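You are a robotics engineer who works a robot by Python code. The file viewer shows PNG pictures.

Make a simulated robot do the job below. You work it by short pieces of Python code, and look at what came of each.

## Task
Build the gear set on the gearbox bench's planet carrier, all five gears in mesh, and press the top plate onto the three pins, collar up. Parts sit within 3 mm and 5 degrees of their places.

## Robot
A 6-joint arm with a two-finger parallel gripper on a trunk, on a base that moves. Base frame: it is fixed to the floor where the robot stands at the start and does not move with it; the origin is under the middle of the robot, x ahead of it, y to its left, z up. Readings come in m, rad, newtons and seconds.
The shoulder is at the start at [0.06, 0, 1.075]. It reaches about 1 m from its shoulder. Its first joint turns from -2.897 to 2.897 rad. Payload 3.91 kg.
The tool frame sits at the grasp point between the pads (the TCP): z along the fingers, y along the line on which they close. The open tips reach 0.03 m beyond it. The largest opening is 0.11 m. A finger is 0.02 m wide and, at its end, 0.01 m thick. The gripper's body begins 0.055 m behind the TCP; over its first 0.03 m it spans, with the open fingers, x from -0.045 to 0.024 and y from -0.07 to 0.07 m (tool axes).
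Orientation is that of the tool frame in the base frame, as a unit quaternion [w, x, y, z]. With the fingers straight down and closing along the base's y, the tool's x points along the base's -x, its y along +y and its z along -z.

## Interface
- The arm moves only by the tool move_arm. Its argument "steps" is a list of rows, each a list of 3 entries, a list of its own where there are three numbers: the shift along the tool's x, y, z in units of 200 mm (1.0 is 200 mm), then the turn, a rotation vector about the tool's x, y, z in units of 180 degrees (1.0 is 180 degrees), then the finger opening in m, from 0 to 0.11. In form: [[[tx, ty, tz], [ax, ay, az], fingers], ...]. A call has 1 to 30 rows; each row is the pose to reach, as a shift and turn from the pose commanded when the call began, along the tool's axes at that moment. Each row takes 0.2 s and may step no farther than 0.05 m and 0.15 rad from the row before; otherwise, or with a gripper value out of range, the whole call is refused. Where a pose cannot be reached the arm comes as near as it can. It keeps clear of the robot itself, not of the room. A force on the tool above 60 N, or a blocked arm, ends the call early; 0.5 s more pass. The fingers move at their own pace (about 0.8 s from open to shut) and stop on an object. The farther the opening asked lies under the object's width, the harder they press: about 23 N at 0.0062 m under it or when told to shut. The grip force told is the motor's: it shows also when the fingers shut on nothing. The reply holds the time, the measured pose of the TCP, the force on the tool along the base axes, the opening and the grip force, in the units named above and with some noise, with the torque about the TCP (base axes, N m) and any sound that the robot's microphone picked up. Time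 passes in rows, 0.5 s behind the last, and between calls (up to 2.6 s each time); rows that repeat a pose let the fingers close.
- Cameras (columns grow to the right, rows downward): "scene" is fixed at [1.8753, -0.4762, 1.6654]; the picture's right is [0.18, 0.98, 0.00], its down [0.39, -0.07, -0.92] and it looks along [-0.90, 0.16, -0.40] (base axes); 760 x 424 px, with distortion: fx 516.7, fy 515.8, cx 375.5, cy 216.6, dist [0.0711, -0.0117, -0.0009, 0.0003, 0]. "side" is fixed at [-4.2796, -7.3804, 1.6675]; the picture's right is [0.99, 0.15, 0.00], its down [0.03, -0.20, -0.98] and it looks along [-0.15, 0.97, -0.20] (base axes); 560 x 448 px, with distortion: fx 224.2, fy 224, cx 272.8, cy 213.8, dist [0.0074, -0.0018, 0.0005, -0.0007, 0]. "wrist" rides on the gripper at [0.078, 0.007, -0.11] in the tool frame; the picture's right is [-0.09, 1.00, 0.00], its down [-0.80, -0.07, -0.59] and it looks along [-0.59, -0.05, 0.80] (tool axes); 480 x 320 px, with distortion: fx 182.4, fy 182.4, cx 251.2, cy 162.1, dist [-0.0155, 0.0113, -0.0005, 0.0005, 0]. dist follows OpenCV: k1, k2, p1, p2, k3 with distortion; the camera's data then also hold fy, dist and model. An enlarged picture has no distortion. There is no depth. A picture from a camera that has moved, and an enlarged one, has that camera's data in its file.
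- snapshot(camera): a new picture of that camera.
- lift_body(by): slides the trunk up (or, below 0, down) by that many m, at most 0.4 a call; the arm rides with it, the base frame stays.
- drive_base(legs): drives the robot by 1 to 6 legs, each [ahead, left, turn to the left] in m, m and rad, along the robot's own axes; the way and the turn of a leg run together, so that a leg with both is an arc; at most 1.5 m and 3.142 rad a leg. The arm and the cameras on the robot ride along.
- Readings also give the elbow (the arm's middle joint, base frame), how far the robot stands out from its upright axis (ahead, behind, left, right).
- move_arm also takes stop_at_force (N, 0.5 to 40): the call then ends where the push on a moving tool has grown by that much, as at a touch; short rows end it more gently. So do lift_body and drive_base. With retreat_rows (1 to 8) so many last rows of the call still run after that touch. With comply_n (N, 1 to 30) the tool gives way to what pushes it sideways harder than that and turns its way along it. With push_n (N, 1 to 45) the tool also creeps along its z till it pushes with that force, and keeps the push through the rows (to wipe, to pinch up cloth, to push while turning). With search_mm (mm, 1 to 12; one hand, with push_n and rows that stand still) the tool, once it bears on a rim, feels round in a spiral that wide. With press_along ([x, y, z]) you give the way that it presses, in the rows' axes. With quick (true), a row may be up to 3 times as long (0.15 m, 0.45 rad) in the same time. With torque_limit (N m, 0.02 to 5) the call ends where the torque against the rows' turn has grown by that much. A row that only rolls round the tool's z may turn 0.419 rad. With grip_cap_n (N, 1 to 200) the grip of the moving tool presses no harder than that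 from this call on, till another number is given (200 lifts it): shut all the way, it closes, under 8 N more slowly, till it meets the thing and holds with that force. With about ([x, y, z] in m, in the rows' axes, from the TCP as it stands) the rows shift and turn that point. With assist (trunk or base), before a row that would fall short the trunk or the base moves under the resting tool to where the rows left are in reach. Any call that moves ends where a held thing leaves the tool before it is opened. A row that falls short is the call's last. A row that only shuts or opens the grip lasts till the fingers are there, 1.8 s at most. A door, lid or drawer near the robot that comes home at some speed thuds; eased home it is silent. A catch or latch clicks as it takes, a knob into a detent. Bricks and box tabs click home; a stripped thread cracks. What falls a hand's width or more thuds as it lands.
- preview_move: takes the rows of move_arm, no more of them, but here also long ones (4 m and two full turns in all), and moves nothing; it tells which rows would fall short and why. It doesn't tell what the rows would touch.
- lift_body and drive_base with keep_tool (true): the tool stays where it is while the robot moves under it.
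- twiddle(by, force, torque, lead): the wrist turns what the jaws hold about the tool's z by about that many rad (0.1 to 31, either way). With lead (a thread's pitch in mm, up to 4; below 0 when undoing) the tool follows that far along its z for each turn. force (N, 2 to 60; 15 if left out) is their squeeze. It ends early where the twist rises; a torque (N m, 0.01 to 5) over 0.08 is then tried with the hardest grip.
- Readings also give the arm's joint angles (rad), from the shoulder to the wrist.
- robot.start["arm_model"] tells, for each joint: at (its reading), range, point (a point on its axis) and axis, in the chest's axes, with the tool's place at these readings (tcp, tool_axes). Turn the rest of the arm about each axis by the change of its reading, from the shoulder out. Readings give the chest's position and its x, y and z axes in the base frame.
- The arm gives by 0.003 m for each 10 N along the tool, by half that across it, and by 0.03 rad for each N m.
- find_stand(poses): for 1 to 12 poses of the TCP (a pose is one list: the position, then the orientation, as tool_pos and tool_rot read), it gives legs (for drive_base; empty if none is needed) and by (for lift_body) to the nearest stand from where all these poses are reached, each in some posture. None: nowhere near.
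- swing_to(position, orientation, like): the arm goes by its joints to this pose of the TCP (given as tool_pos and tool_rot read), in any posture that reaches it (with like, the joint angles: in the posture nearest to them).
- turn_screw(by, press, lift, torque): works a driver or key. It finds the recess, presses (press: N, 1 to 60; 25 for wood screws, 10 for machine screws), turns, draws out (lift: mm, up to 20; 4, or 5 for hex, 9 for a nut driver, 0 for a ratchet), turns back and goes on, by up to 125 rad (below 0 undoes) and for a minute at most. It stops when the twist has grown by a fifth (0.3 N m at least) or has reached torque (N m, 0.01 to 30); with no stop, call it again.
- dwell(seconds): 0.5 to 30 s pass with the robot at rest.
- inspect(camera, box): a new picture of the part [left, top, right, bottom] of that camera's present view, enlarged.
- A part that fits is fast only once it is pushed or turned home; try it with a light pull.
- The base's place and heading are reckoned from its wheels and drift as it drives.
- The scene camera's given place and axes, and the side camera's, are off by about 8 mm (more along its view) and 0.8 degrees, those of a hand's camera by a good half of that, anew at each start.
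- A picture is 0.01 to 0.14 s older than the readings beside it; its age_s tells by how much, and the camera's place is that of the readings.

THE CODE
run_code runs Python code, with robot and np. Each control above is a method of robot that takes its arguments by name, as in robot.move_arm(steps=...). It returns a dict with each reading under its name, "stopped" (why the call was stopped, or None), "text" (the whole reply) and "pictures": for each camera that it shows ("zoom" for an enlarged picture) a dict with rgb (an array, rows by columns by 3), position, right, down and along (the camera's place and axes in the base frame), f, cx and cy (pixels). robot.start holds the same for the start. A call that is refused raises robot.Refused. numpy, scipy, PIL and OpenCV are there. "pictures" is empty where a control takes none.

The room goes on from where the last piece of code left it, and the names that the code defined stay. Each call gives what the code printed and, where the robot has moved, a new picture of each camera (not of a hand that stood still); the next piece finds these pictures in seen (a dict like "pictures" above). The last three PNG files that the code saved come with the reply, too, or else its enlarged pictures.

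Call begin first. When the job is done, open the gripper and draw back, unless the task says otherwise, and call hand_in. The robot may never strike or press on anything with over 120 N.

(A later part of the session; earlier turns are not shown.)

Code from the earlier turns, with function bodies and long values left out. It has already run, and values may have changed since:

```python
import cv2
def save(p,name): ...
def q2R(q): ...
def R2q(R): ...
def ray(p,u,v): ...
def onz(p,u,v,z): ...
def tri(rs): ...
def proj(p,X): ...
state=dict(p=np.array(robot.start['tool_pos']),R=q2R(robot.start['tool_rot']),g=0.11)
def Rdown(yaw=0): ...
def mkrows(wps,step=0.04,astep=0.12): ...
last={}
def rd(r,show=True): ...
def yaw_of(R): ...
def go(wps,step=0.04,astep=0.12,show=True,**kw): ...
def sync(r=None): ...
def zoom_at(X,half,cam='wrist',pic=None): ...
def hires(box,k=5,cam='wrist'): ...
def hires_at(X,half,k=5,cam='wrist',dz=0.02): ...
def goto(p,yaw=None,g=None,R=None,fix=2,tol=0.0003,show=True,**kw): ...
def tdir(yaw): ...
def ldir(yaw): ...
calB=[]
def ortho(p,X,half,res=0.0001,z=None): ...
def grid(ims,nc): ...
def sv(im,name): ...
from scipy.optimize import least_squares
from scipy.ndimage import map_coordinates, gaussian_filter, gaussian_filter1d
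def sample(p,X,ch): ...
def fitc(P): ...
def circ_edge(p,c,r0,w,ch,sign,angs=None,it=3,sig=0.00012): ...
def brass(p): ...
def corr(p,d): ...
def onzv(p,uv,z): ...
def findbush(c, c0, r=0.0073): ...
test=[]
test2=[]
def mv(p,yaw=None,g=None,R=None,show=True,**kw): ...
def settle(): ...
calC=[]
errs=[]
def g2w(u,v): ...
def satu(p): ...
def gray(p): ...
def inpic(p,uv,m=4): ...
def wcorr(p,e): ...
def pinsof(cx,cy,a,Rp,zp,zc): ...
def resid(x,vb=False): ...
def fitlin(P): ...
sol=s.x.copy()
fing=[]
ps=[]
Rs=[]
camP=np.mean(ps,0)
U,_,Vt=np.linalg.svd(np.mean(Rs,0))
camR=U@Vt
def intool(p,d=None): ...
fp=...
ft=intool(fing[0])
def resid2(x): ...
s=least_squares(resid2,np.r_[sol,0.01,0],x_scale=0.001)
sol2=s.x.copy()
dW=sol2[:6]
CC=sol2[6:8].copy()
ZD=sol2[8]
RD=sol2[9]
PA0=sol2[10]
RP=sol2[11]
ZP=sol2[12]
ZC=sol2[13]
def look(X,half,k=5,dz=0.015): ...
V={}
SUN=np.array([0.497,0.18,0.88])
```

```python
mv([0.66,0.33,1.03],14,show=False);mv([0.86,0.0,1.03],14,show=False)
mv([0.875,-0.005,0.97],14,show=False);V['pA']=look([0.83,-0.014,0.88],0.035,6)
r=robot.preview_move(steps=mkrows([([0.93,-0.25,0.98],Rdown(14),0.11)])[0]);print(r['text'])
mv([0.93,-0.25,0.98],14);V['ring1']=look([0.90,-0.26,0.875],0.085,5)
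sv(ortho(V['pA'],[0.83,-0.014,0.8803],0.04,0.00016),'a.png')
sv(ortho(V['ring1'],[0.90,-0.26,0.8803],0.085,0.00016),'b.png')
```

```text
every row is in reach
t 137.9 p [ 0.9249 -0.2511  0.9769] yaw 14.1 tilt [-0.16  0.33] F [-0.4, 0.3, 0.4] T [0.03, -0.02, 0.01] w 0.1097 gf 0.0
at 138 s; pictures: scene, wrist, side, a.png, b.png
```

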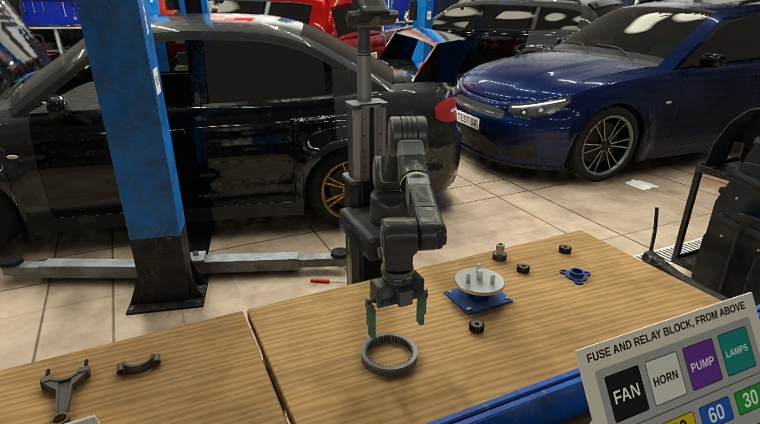

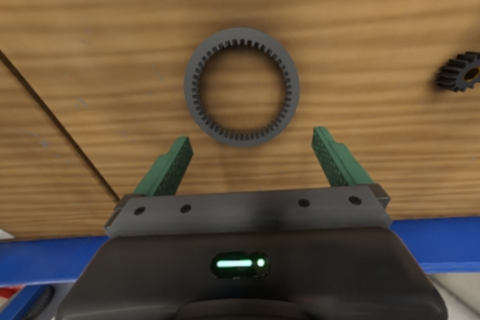

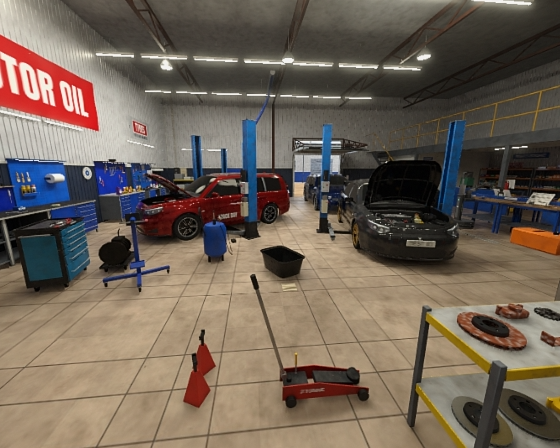

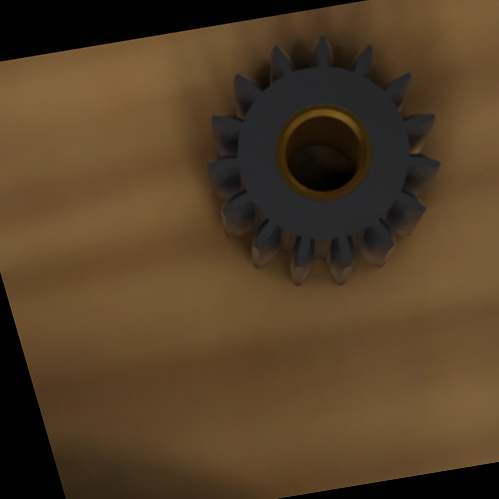

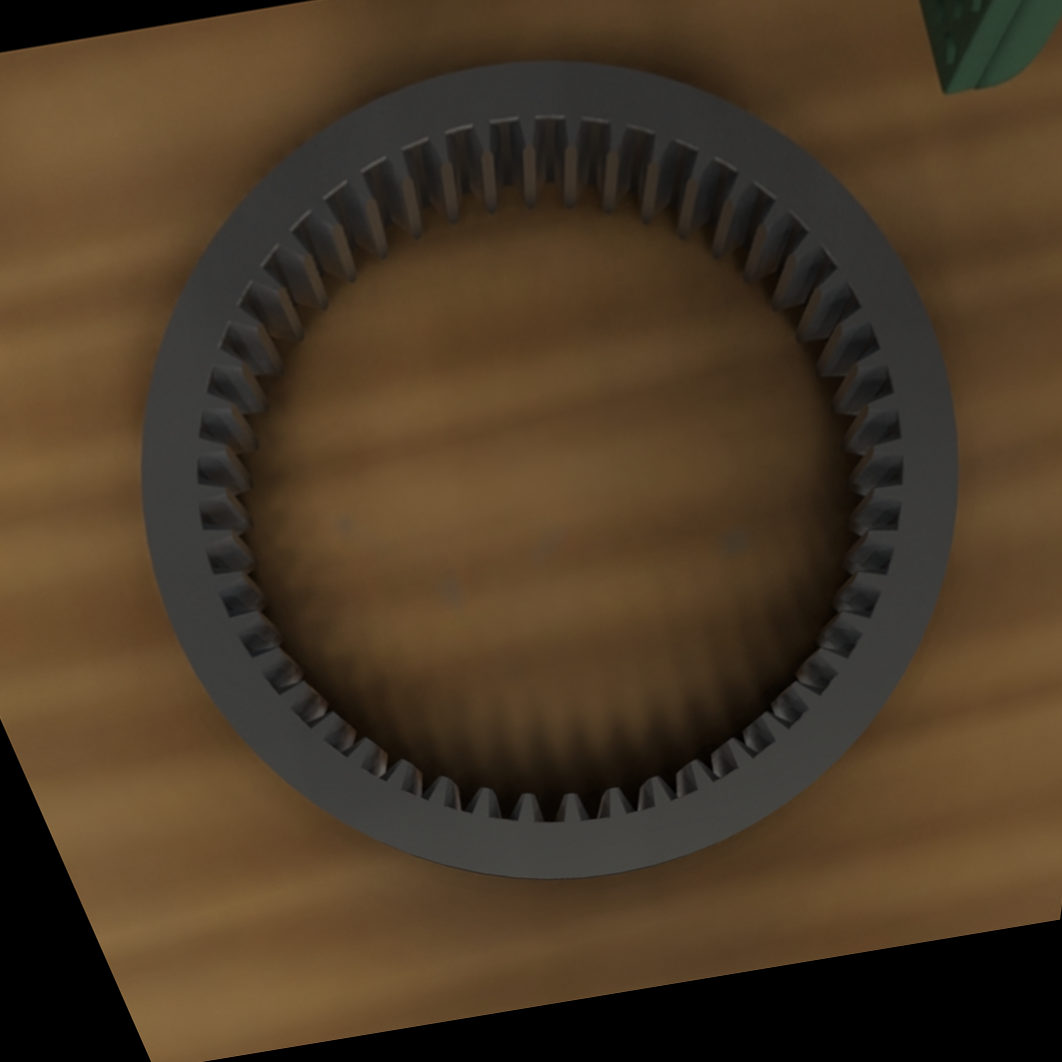

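```python
mv([0.86,-0.1,1.03],14,show=False);mv([0.62,0.2,1.03],14,show=False)
PB=np.array([0.5884,0.2163,0.8803]);BR=0.0076
mv(PB+[0,0,0.07]+0.01*tdir(14),14,show=False)
def cmdcam(h):
    """picture with the camera placed by the commanded pose"""
    q=intool(h);R=state['R']
    q['position']=state['p']+R@q['position']
    for k in ['right','down','along']: q[k]=R@q[k]
    return q
def meas():
    r=settle();h=cmdcam(hires_at(PB,0.012,k=6,dz=0.003));cc,r0,P,res=findbush(h,PB,BR)
    print(((cc-PB)*1000).round(2),round(r0*1000,3),(errs[-1][:3]*1000).round(1))
meas()
for d in [(1,0,0),(1,0,0),(0,1,0),(0,1,0),(-0.5,0,0),(0,-0.5,0),(-0.5,0,0),(0,-0.5,0),(0,0,-2),(0,0,-2),(0,0,-5),(0,0,-5),(0,0,-10)]:
    mv(state['p']+np.array(d)/1000,show=False);print(d,end=' ');meas()
sv(grid([ortho(V['pA'],[0.83,-0.014,0.8803],0.01,0.0004)],1),'a.png')
```

```text
[-0.44  0.62  0.  ] 7.626 [ 1.4 -1.1 -1.9]
(1, 0, 0) [0.27 0.07 0.  ] 7.618 [-0.4  0.3 -0.5]
(1, 0, 0) [-0.05 -0.3   0.  ] 7.563 [-1.7  1.7 -0.5]
(0, 1, 0) [ 0.22 -0.62  0.  ] 7.557 [0.5 1.1 0.7]
(0, 1, 0) [-0.53 -0.73  0.  ] 7.563 [ 1.5  1.  -0.3]
(-0.5, 0, 0) [-0.66 -1.06  0.  ] 7.557 [ 1.6  1.3 -0.2]
(0, -0.5, 0) [-0.68 -1.58  0.  ] 7.55 [ 1.6  1.8 -0.2]
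(-0.5, 0, 0) [-0.64 -0.91  0.  ] 7.552 [ 0.9  0.8 -0.4]
(0, -0.5, 0) [-0.07 -0.81  0.  ] 7.549 [-0.1  1.6  0.7]
(0, 0, -2) [ 0.35 -1.12  0.  ] 7.547 [-0.6 -0.   0.5]
(0, 0, -2) [ 1.33 -1.09  0.  ] 7.577 [-1.   1.6  0.3]
(0, 0, -5) [0.74 0.12 0.  ] 7.567 [-1.6 -0.8  0.2]
(0, 0, -5) [1.   0.52 0.  ] 7.589 [-2.1  0.2 -1.3]
(0, 0, -10) [-0.09 -0.62  0.  ] 7.576 [-0.8  0.4  0.1]
at 158 s; pictures: scene, wrist, side, a.png
```

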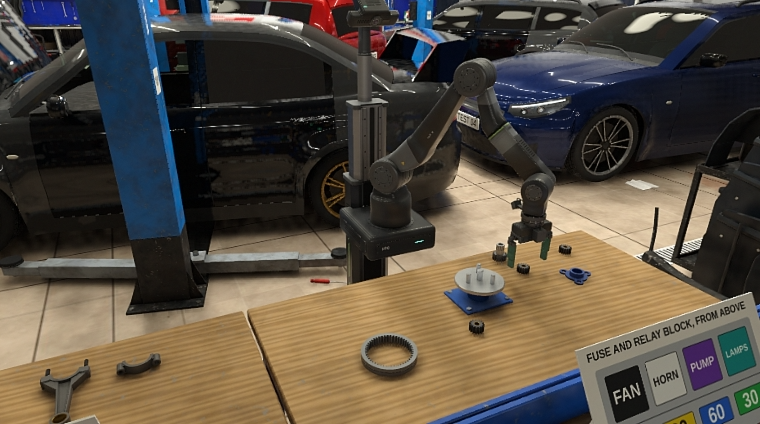

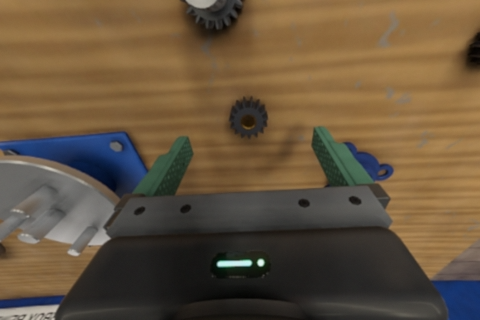

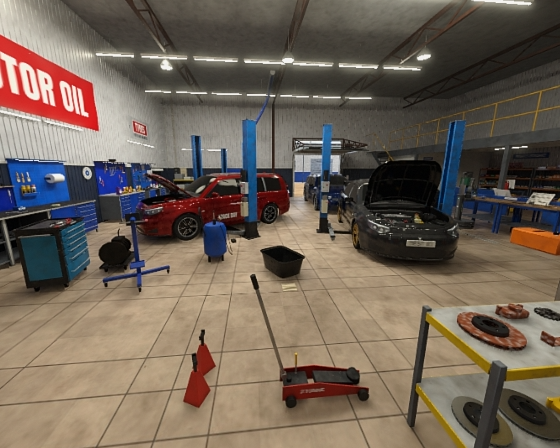

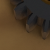

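```python
def lookc(X,half,k=6,dz=0.015):
    settle();return cmdcam(hires_at(X,half,k=k,dz=dz))
def toolw(x): return state['p']+state['R']@np.array(x,float)
def draw(im,X,half,res,pts,col=(255,0,0)):
    im=im.copy();n=im.shape[0]
    for P in np.atleast_2d(pts):
        u=(n-1)/2-(P[1]-X[1])/res;v=(n-1)/2-(P[0]-X[0])/res
        cv2.circle(im,(int(round(u*16)),int(round(v*16))),14,col,-1,cv2.LINE_AA,4)
    return im
def circ(c,r,n=48):
    a=np.linspace(0,2*np.pi,n,endpoint=False);return np.array(c)+r*np.c_[np.cos(a),np.sin(a),0*a]
def over(h,pts,col=(255,0,0),im=None,rad=16):
    im=h['rgb'].copy() if im is None else im
    for u,v in proj(h,pts): cv2.circle(im,(int(round(u*16)),int(round(v*16))),rad,col,-1,cv2.LINE_AA,4)
    return im
SUN=np.array([0.500,0.177,0.8803])
mv([0.59,0.21,0.97],show=False);mv(np.r_[SUN[:2],0.96],14,0.055,show=False)
h=lookc(SUN+[0,0,0.015],0.03)
print(tri([ray(V['sun1'],*proj(V['sun1'],[[0.497+(249.5-210)*0.00016,0.18-(274-249.5)*0.00016,0.88]])[0]),ray(V['sun2'],*proj(V['sun2'],[[0.497+(249.5-143)*0.00016,0.18-(247-249.5)*0.00016,0.88]])[0])]))
im=over(h,circ(SUN+[0,0,0.03],0.0125));im=over(h,circ(SUN,0.017),(0,255,0),im);sv(im,'a.png')
```

```text
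(array([0.499 , 0.1771, 0.9159]), [np.float64(0.0009256465603926317), np.float64(0.0009256465603925204)])
at 161 s; pictures: scene, wrist, side, a.png
```

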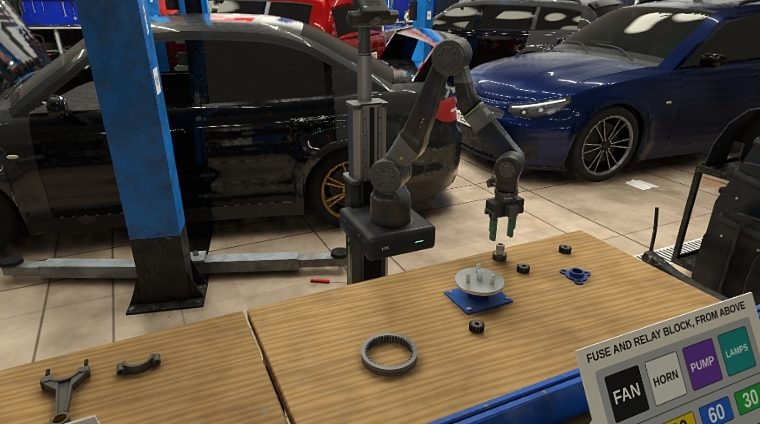

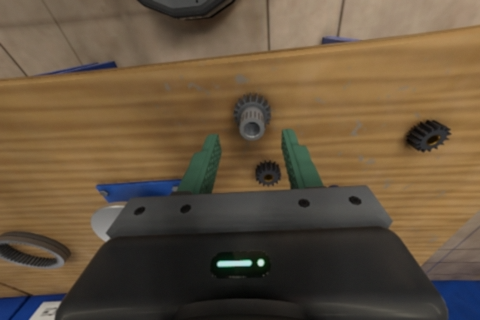

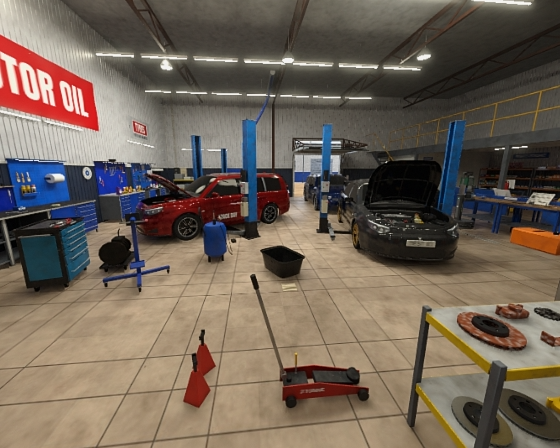

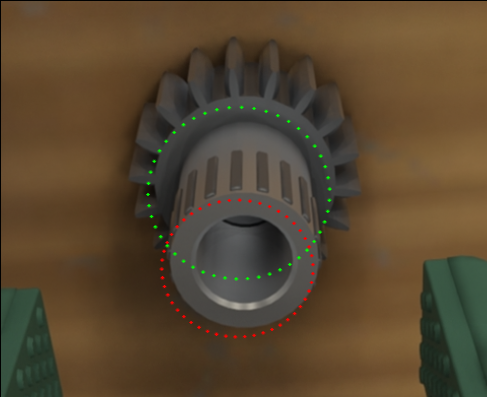

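```python
print((np.array(errs[-1])*1000).round(1))
cc,r0,P,res=circ_edge(h,SUN+[-0.0015,0.0005,0.031],0.0125,0.001,satu(h),1,angs=np.radians(np.arange(-50,80,3)))
print(cc,r0)
SUN=np.array([0.4982,0.1775,0.8803])
mv(np.r_[SUN[:2],0.918],14,0.055,step=0.01,stop_at_force=8)
h=lookc(SUN+[0,0,0.015],0.03)
im=over(h,circ(SUN+[0,0,0.031],0.0125));im=over(h,circ(SUN,0.017),(0,255,0),im);sv(im,'a.png')
```

```text
[ 1.1  0.   3.1 -3.5 -4.5  2.4]
[0.4977 0.1778 0.9113] 0.012283472225937675
t 162.8 p [0.4996 0.1775 0.9188] yaw 14.1 tilt [ 0.26 -0.2 ] F [-0.1, 0.2, 0.1] T [0.02, 0.01, -0.02] w 0.055 gf 0.0
at 163 s; pictures: scene, wrist, side, a.png
```

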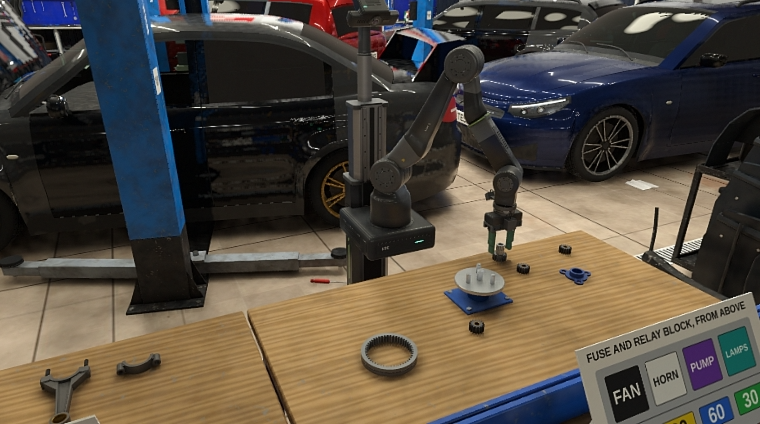

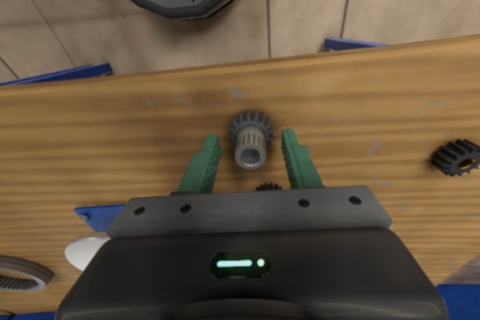

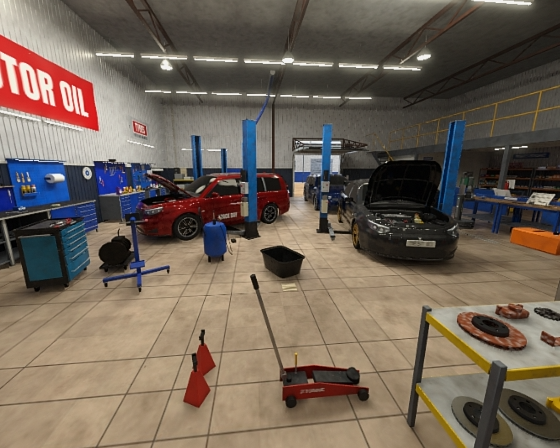

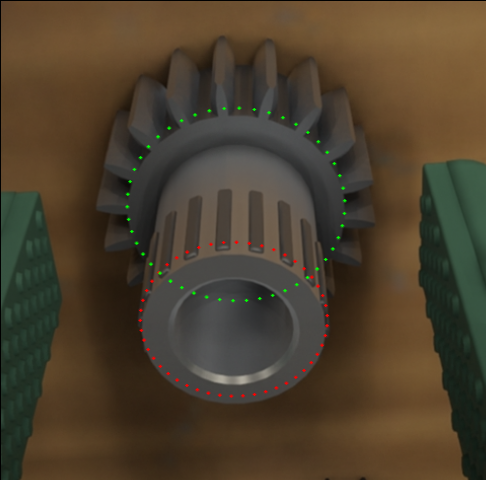

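```python
mv(state['p']+0.0007*tdir(14),show=False)
def grip(w,n=6,**kw): return go([(state['p'],state['R'],w,n)],**kw)
grip(0.03,3);grip(0.0,5)
hg=lookc(SUN+[0,0,0.015],0.03)
mv(state['p']+[0,0,0.02],step=0.01);mv(state['p']+[0,0,0.06],step=0.02)
r=robot.dwell(seconds=1);rd(r)
hs=lookc(toolw([0,0,0.022]),0.03)
sv(hg['rgb'],'a.png');sv(hs['rgb'],'b.png')
```

```text
t 165.0 p [0.4987 0.1764 0.9193] yaw 14.1 tilt [ 0.26 -0.2 ] F [-0.5, 0.9, 0.5] T [-0.01, -0.01, 0.0] w 0.0299 gf 0.2  
t 166.6 p [0.4987 0.1768 0.9188] yaw 14.0 tilt [ 0.14 -0.21] F [-0.5, -0.1, -0.6] T [0.06, 0.01, -0.03] w 0.0233 gf 23.3  
t 167.9 p [0.5001 0.1763 0.9382] yaw 14.0 tilt [ 0.26 -0.2 ] F [-0.6, 0.6, -1.3] T [-0.05, -0.01, 0.0] w 0.0233 gf 23.6  
t 168.9 p [0.4986 0.176  0.9976] yaw 14.0 tilt [ 0.26 -0.2 ] F [-0.6, -0.8, -1.7] T [0.02, 0.0, 0.0] w 0.0233 gf 22.9  
t 169.9 p [0.4992 0.1769 0.9963] yaw 14.0 tilt [ 0.26 -0.2 ] F [-0.1, -0.5, -1.9] T [0.0, 0.03, 0.01] w 0.0233 gf 22.9
at 170 s; pictures: scene, wrist, side, a.png, b.png
```

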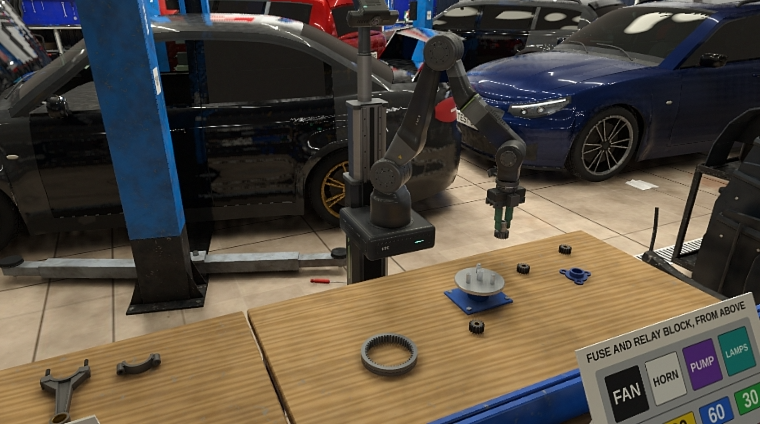

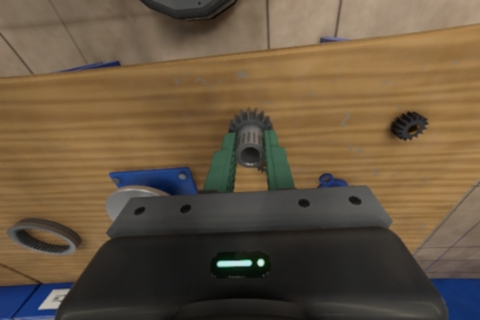

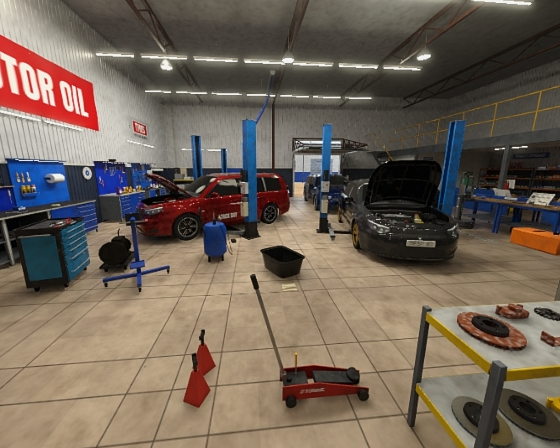

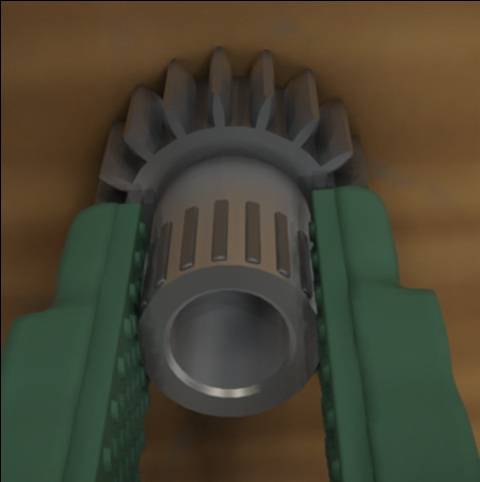

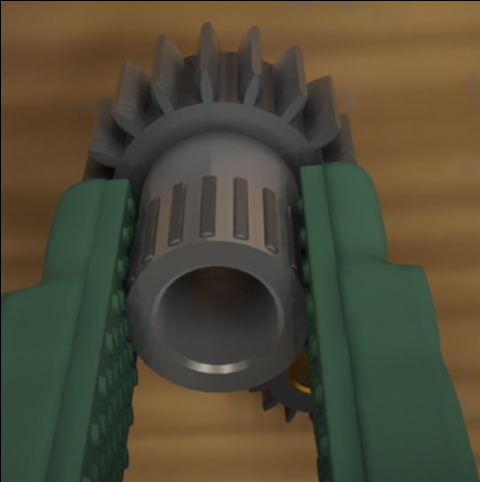

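```python
# disc's lower rim
for i in (0,3,8,9):
    c=wcorr(corr(calC[i],dW),sol2[18+6*i:24+6*i]);c0=np.r_[CC,ZD]
    dv=c['position']-c0;a0=np.arctan2(dv[1],dv[0]);an=a0+np.linspace(-0.25,0.25,15)
    rs=np.arange(RD-0.002,RD+0.005,0.00003)
    X=c0+np.stack([np.cos(an)[:,None]*rs,np.sin(an)[:,None]*rs,np.zeros((len(an),len(rs)))],-1)
    v=gaussian_filter1d(sample(c,X,satu(c)),6,axis=1,order=1,mode='nearest');rr=rs[v.argmax(1)]
    D=np.hypot(*dv[:2]);rm=np.median(rr);print(i,D,rm, dv[2]*((D-RD)/(D-rm)-1))
ht=intool(hs)
def hubfit(ht,z):
    return circ_edge(ht,[0,0,z],0.0123,0.0015,gray(ht),0,angs=np.radians(np.r_[np.arange(-50,50,3),np.arange(130,230,3)]))
for z in (0.005,0.0067,0.008):
    cc,r0,P,res=hubfit(ht,z);print(cc,r0,np.median(np.abs(res)))
cc,r0,P,res=hubfit(ht,0.0067)
im=over(ht,P);im=over(ht,circ(cc+[0,0,0.031],0.017),(0,255,0),im);sv(im,'a.png')
sunT=cc.copy()
mv([0.55,0.14,1.03],show=False);mv(np.r_[CC,1.03],14,show=False);mv(np.r_[CC,1.015],14)
h=lookc(np.r_[CC,0.93],0.072,k=5);sv(over(h,np.vstack([circ(np.r_[CC,ZD],RD)]+[circ(q,0.0058,16) for q in pinsof(*CC,PA0,RP,ZP,ZC)[1:]])),'b.png')
```

```text
0 0.08687906111655988 0.06696757108965996 -0.0025327834735750627
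3 0.10141999712430814 0.06804757108966004 0.0055059436961702075
8 0.07215901406906097 0.06729757108965999 0.0027846673950582494
9 0.07042388826618341 0.06726757108965999 0.00244138513708994
[ 0.0007 -0.0001  0.005 ] 0.012222843509193127 3.197869794429025e-05
[-0.0004 -0.0002  0.0067] 0.01241398195462174 3.157227505313099e-05
[-0.0013 -0.0003  0.008 ] 0.012551193947444245 3.719810485915912e-05
t 174.0 p [0.7068 0.0297 1.0146] yaw 14.0 tilt [ 0.26 -0.2 ] F [0.6, 0.4, -2.0] T [0.01, -0.01, 0.02] w 0.0233 gf 23.1
at 175 s; pictures: scene, wrist, side, a.png, b.png
```

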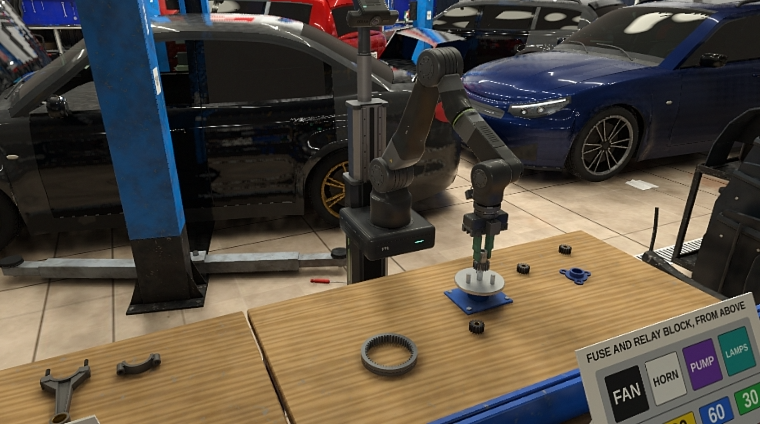

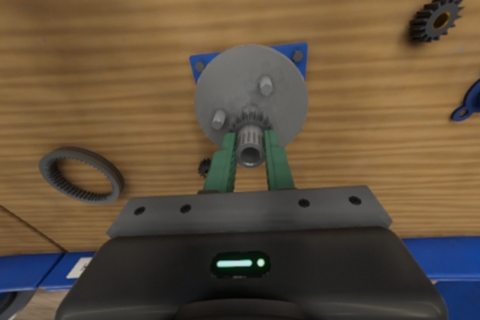

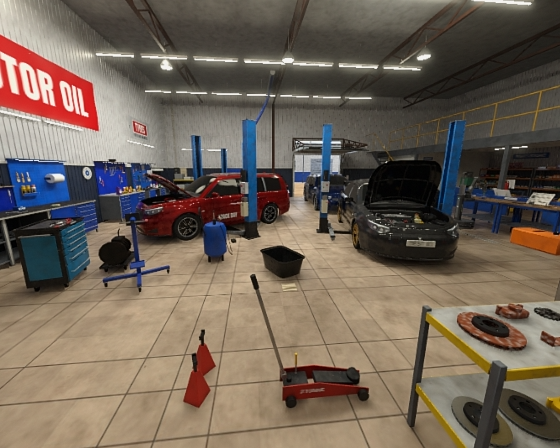

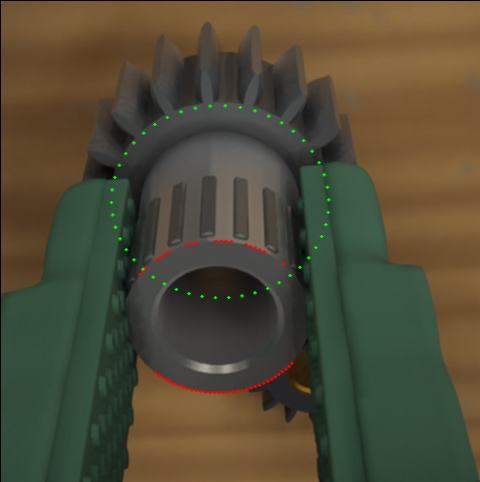

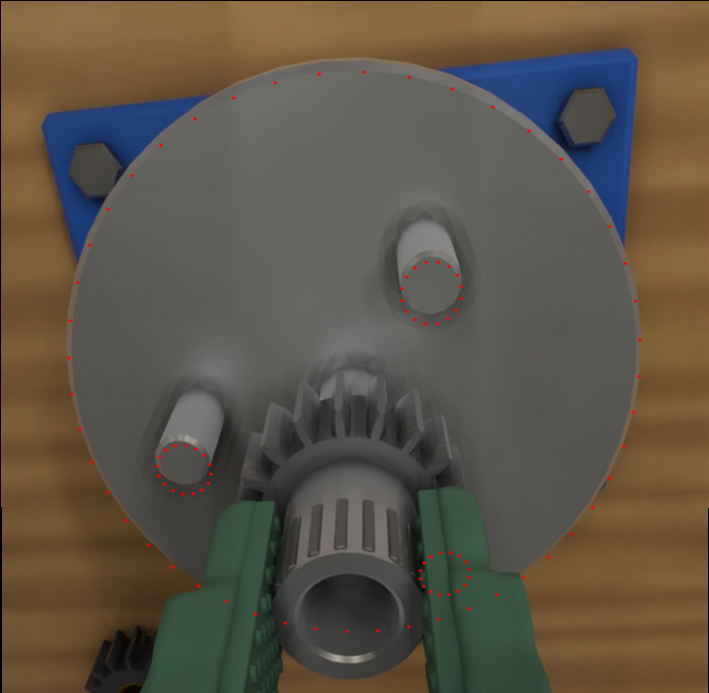

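```python
def cmdcam(h):
    """camera placed by the commanded position and the read orientation"""
    q=corr(h,dW);q['position']=q['position']-h['tool'][0]+state['p'];q['Rm']=h['tool'][1];q['pc']=state['p'].copy()
    Rc=np.c_[h['right'],h['down'],h['along']];U,_,Vt=np.linalg.svd(Rc@camR.T);q['Rm']=U@Vt
    d=intool(h)['position'];q['position']=state['p']+q['Rm']@d
    return q
def green(p):
    a=p['rgb'].astype(float);m=(a[...,1]>a[...,0]*1.12+2)&(a[...,1]>a[...,2]*1.05)
    m=cv2.morphologyEx(m.astype(np.uint8),cv2.MORPH_OPEN,np.ones((5,5),np.uint8))
    return cv2.dilate(m,np.ones((25,25),np.uint8)).astype(float)
def findcar(h,excl=None):
    c0=np.r_[CC,ZD];an=np.linspace(0,2*np.pi,240,endpoint=False);U=np.c_[np.cos(an),np.sin(an),0*an]
    X=c0+U*RD
    ok=(U@(h['position']-c0)<RD+0.003)&inpic(h,proj(h,c0+U*(RD+0.004)))&(sample(h,X,green(h))<0.1)
    ok&=(U@(h['Rm']@[1,0,0]))>-0.8
    if excl is not None: ok&=excl(X)
    cc,r0,P,res=circ_edge(h,c0,RD,0.0035,satu(h),1,angs=an[ok],sig=0.0002)
    # scale about the camera to the known radius
    k=RD/r0;c3=h['position']+(cc-h['position'])*k
    print('carrier at z nominal',((cc-c0)*1000).round(2),'r',round(r0*1000,2),'scaled',((c3-c0)*1000).round(2),'n',len(P),'res',round(np.median(np.abs(res))*1000,3))
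    return cc,c3,P
def level(yaw):
    Rm=q2R(last['r']['tool_rot']);state['R']=Rm;mv(state['p'],yaw)
level(14)
h=lookc(np.r_[CC,0.93],0.072,k=5);cc,c3,P=findcar(h);sv(over(h,P),'a.png')
print(h['Rm'])
```

```text
t 175.0 p [0.707  0.0305 1.0134] yaw 14.1 tilt [0.2  0.26] F [-0.5, -0.4, -2.0] T [0.0, -0.01, 0.0] w 0.0233 gf 23.5  
carrier at z nominal [-0.39 -1.27  0.  ] r 67.57 scaled [-0.8  -1.33  1.06] n 117 res 0.067
[[-0.9697 -0.2443  0.0022]
 [-0.2443  0.9697  0.0058]
 [-0.0036  0.0051 -1.    ]]
at 176 s; pictures: scene, wrist, side, a.png
```

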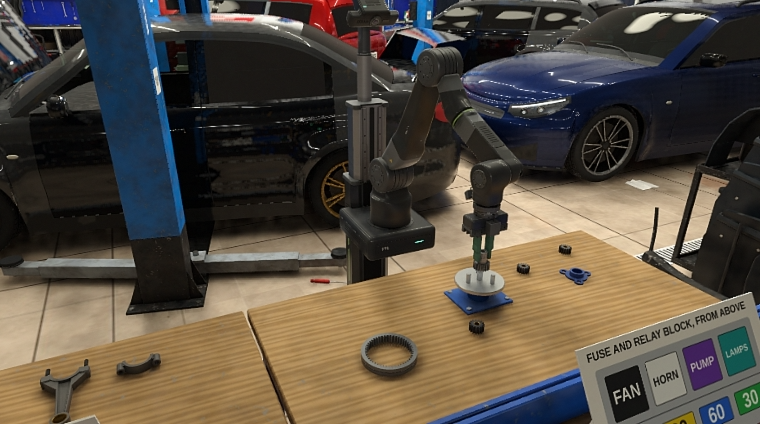

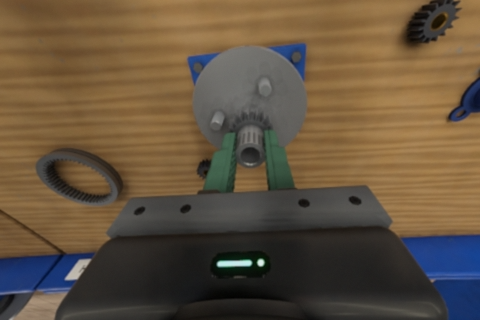

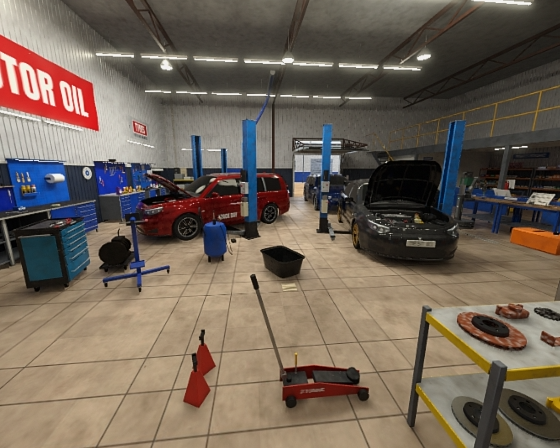

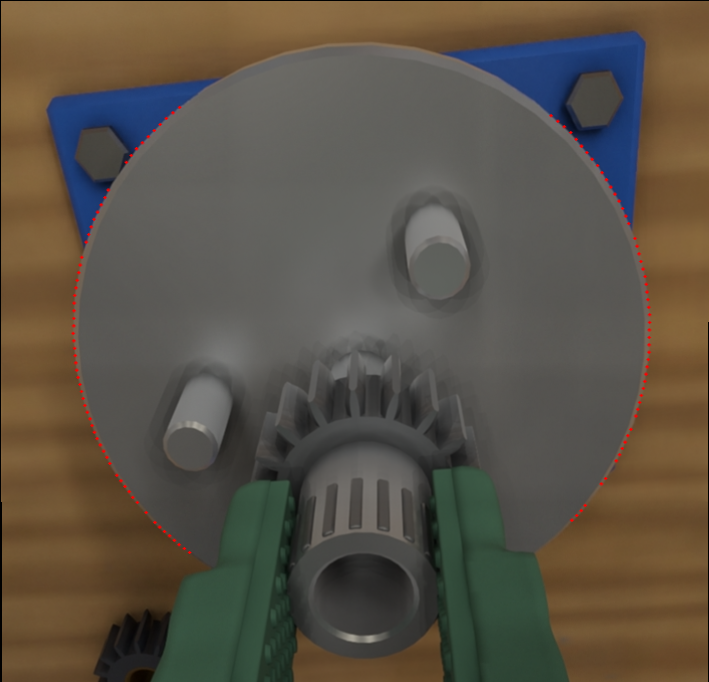

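```python
def servo(tip,target_off,n=3,tol=0.0005,excl=None):
    for i in range(n):
        h=lookc(np.r_[CC,0.93],0.072,k=4);cc,c3,P=findcar(h,excl)
        c=(cc+c3)/2
        w=state['p']+h['Rm']@np.array(tip)
        e=c[:2]+np.array(target_off)-w[:2];print('  err',(e*1000).round(2))
        if np.linalg.norm(e)<tol: break
        mv(state['p']+np.r_[e*0.8,0],show=False)
    return h
tip=[-0.0004,-0.0002,0.058]
mv(np.r_[state['p'][:2]+[-0.0004,-0.0012],1.012],show=False)
h=servo(tip,[0,0],4)
pre=state['p'].copy()
r=mv(np.r_[state['p'][:2],0.995],step=0.002,stop_at_force=6)
print(r['text'])
```

```text
carrier at z nominal [-0.17 -1.02  0.  ] r 67.56 scaled [-0.59 -1.08  1.03] n 112 res 0.052
  err [-0.58 -0.12]
carrier at z nominal [-0.31 -0.74  0.  ] r 67.68 scaled [-0.87 -0.83  1.38] n 117 res 0.059
  err [-0.33  0.24]
t 179.6 p [0.7059 0.0296 0.9938] yaw 14.1 tilt [0.28 0.5 ] F [1.0, 4.3, -1.2] T [0.17, -0.06, -0.01] w 0.0233 gf 22.6  
time: 179.6
tool_pos: [0.7059, 0.0296, 0.9938]
tool_rot: [0.003, -0.123, 0.992, 0.004]
ft_force: [1.0, 4.3, -1.2]
torque: [0.17, -0.06, -0.01]
gripper_width: 0.0233
gripper_force: 22.6
joint angles: [-0.182, 0.672, 0.0, 1.491, 0.009, 0.969, 0.171]
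elbow: [0.4317, -0.0248, 1.4416]
joints allow a turn about the tool's z of: [2.793, -3.142]
trunk travel left (down, up): [-0.49, 0.05]
robot x, y, heading: [0.1607, -0.138, 0.243]
stands out: [0.611, 0.28, 0.28, 0.28]
chest position: [0.1647, -0.1342, 1.0747]
chest axes: [[0.971, 0.239, -0.0016], [-0.239, 0.971, -0.0005], [0.0014, 0.0009, 1.0]]
at 180 s; pictures: scene, wrist, side, 587_zoom.png, 588_zoom.png, 589_zoom.png
```

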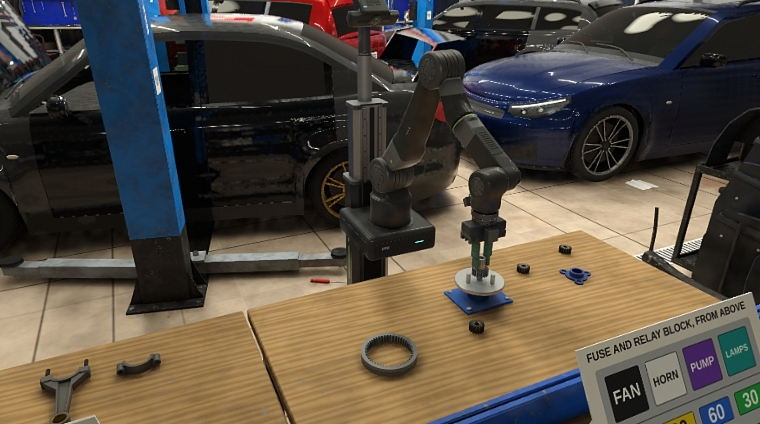

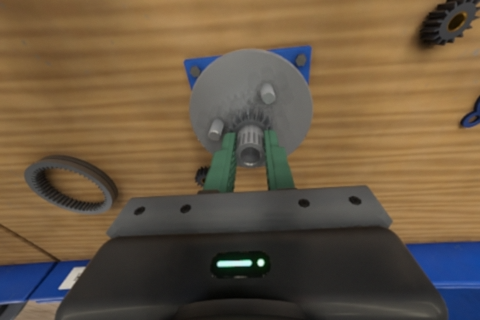

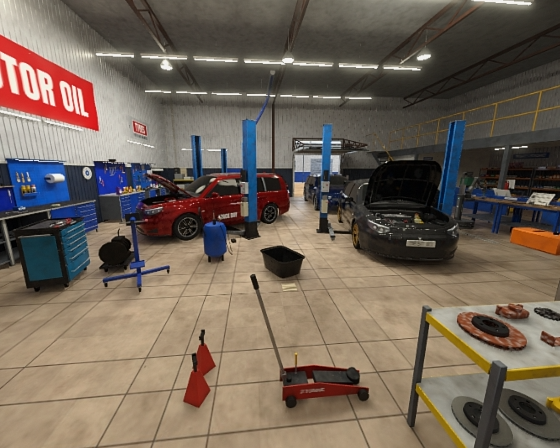

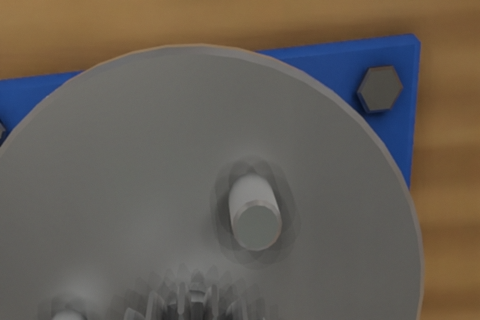

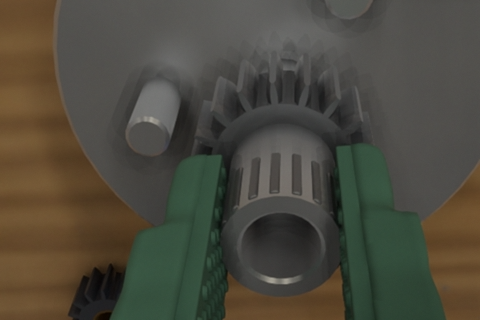

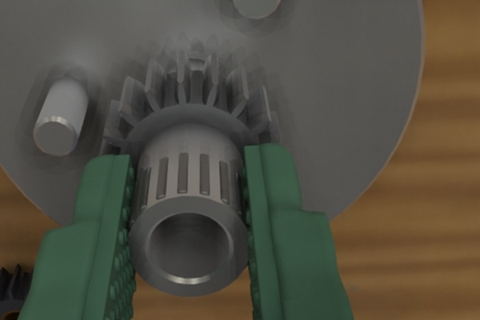

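```python
mv(state['p']+[0.0001,0.0007,0])
r=mv(np.r_[state['p'][:2],0.972],step=0.0015,stop_at_force=6)
print(r['text'])
h=lookc(np.r_[CC,0.93],0.072,k=5);cc,c3,P=findcar(h);sv(h['rgb'],'a.png')
z=robot.inspect(camera='scene',box=[445,240,515,305])['pictures']['zoom'];save(z,'b.png')
```

```text
t 179.9 p [0.706  0.0296 0.9938] yaw 14.1 tilt [0.28 0.5 ] F [1.6, 0.7, -2.1] T [0.04, -0.04, 0.02] w 0.0233 gf 23.1  
t 183.5 p [0.7062 0.03   0.9782] yaw 14.1 tilt [0.2  0.26] F [-0.1, 1.7, -0.5] T [-0.01, -0.04, -0.01] w 0.0233 gf 22.5 STOP stopped in row 15: the force on the tool changed by as much as was asked; the commanded pose now lies on the row's line, as far along as the tool got
time: 183.5
tool_pos: [0.7062, 0.03, 0.9782]
tool_rot: [0.002, -0.123, 0.992, 0.002]
ft_force: [-0.1, 1.7, -0.5]
torque: [-0.01, -0.04, -0.01]
gripper_width: 0.0233
gripper_force: 22.5
joint angles: [-0.185, 0.702, 0.0, 1.497, 0.003, 0.937, 0.178]
elbow: [0.4385, -0.0243, 1.4366]
joints allow a turn about the tool's z of: [2.793, -3.142]
trunk travel left (down, up): [-0.491, 0.049]
robot x, y, heading: [0.1607, -0.138, 0.243]
stands out: [0.611, 0.28, 0.28, 0.28]
chest position: [0.1645, -0.1346, 1.0746]
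chest axes: [[0.971, 0.2389, -0.0013], [-0.2389, 0.971, -0.0003], [0.0012, 0.0006, 1.0]]
stopped in row 15: the force on the tool changed by as much as was asked; the commanded pose now lies on the row's line, as far along as the tool got
carrier at z nominal [-0.11  0.4   0.  ] r 67.26 scaled [-0.15  0.39  0.09] n 121 res 0.067
at 184 s; pictures: scene, wrist, side, a.png, b.png
```

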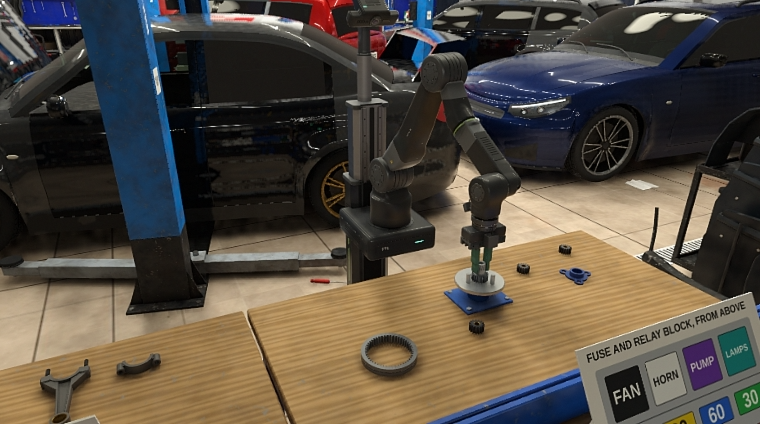

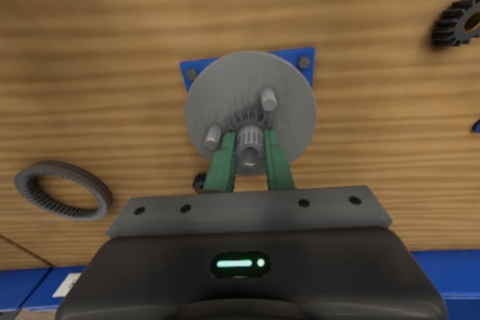

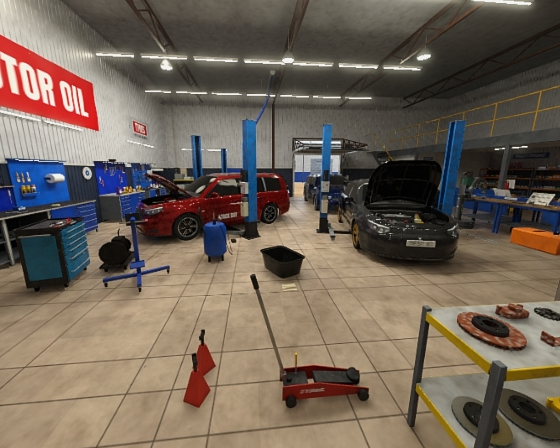

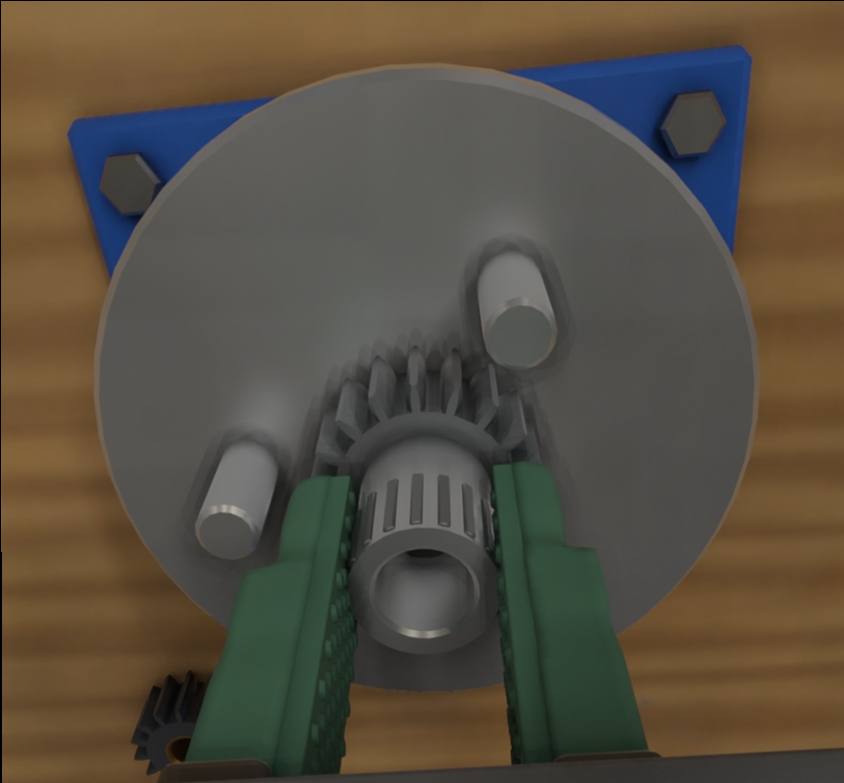

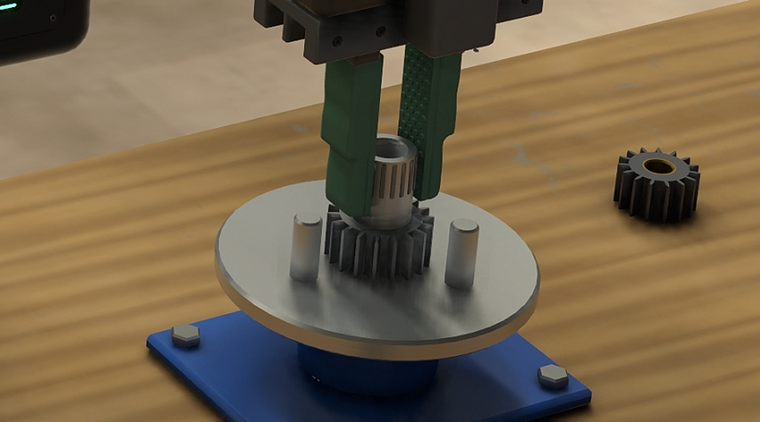

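```python
state['p']=np.r_[pre[:2]+[0.0001,0.0007],0.9782];state['R']=Rdown(14)
import re
def go(wps,step=0.04,astep=0.12,show=True,**kw):
    while True:
        rows,poses=mkrows(wps,step,astep)
        r=robot.move_arm(steps=rows[:30],**kw)
        if r['stopped'] or len(rows)<=30: break
        state['p'],state['R'],state['g']=poses[29];wps=poses[30:]
    rd(r,show or bool(r['stopped']))
    poses=poses[:30]
    if 'push_n' in kw or 'comply_n' in kw:
        state['g']=poses[-1][2];sync(r)
    elif r['stopped']:
        if "row's line" in r['stopped']:
            m=np.array(r['tool_pos']);allp=[(state['p'],state['R'],state['g'])]+poses
            k=int(re.search(r'row (\d+)',r['stopped']).group(1))
            a,b=allp[k-1],allp[k];d=b[0]-a[0]
            if np.linalg.norm(d)>1e-5: state['p']=a[0]+d*((m-a[0])@d)/(d@d)
            else: state['p']=a[0]
            state['R']=b[1] if np.allclose(a[1],b[1],atol=1e-4) else q2R(r['tool_rot'])
            state['g']=b[2]
        else: sync(r);state['g']=poses[-1][2]
    else: state['p'],state['R'],state['g']=poses[-1]
    return r
grip(0.035,4)
mv(state['p']+[0,0,0.045],step=0.01,stop_at_force=8)
mv(np.r_[CC,1.025]+0.06*tdir(14),g=0.07)
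h=lookc(np.r_[CC,0.93],0.072,k=5);cc,c3,P=findcar(h)
ZT=0.9197;ZG=ZT+0.0203
X=np.r_[c3[:2],ZG];sv(ortho(h,X,0.07,0.00014),'a.png')
```

```text
t 185.4 p [0.7066 0.0301 0.9778] yaw 14.0 tilt [0.2  0.26] F [0.5, -0.4, -0.8] T [0.02, 0.0, 0.03] w 0.0346 gf 0.1  
t 187.6 p [0.7042 0.0289 1.0237] yaw 14.0 tilt [0.1  0.13] F [-1.0, -0.5, 0.3] T [0.0, 0.01, -0.02] w 0.0346 gf 0.0  
t 188.6 p [0.7664 0.0416 1.0262] yaw 14.1 tilt [-0.14  0.21] F [0.1, 0.8, 0.3] T [-0.03, -0.02, -0.01] w 0.0696 gf 0.0  
carrier at z nominal [-0.25  2.77  0.  ] r 67.11 scaled [-0.21  2.77 -0.39] n 95 res 0.062
at 189 s; pictures: scene, wrist, side, a.png
```

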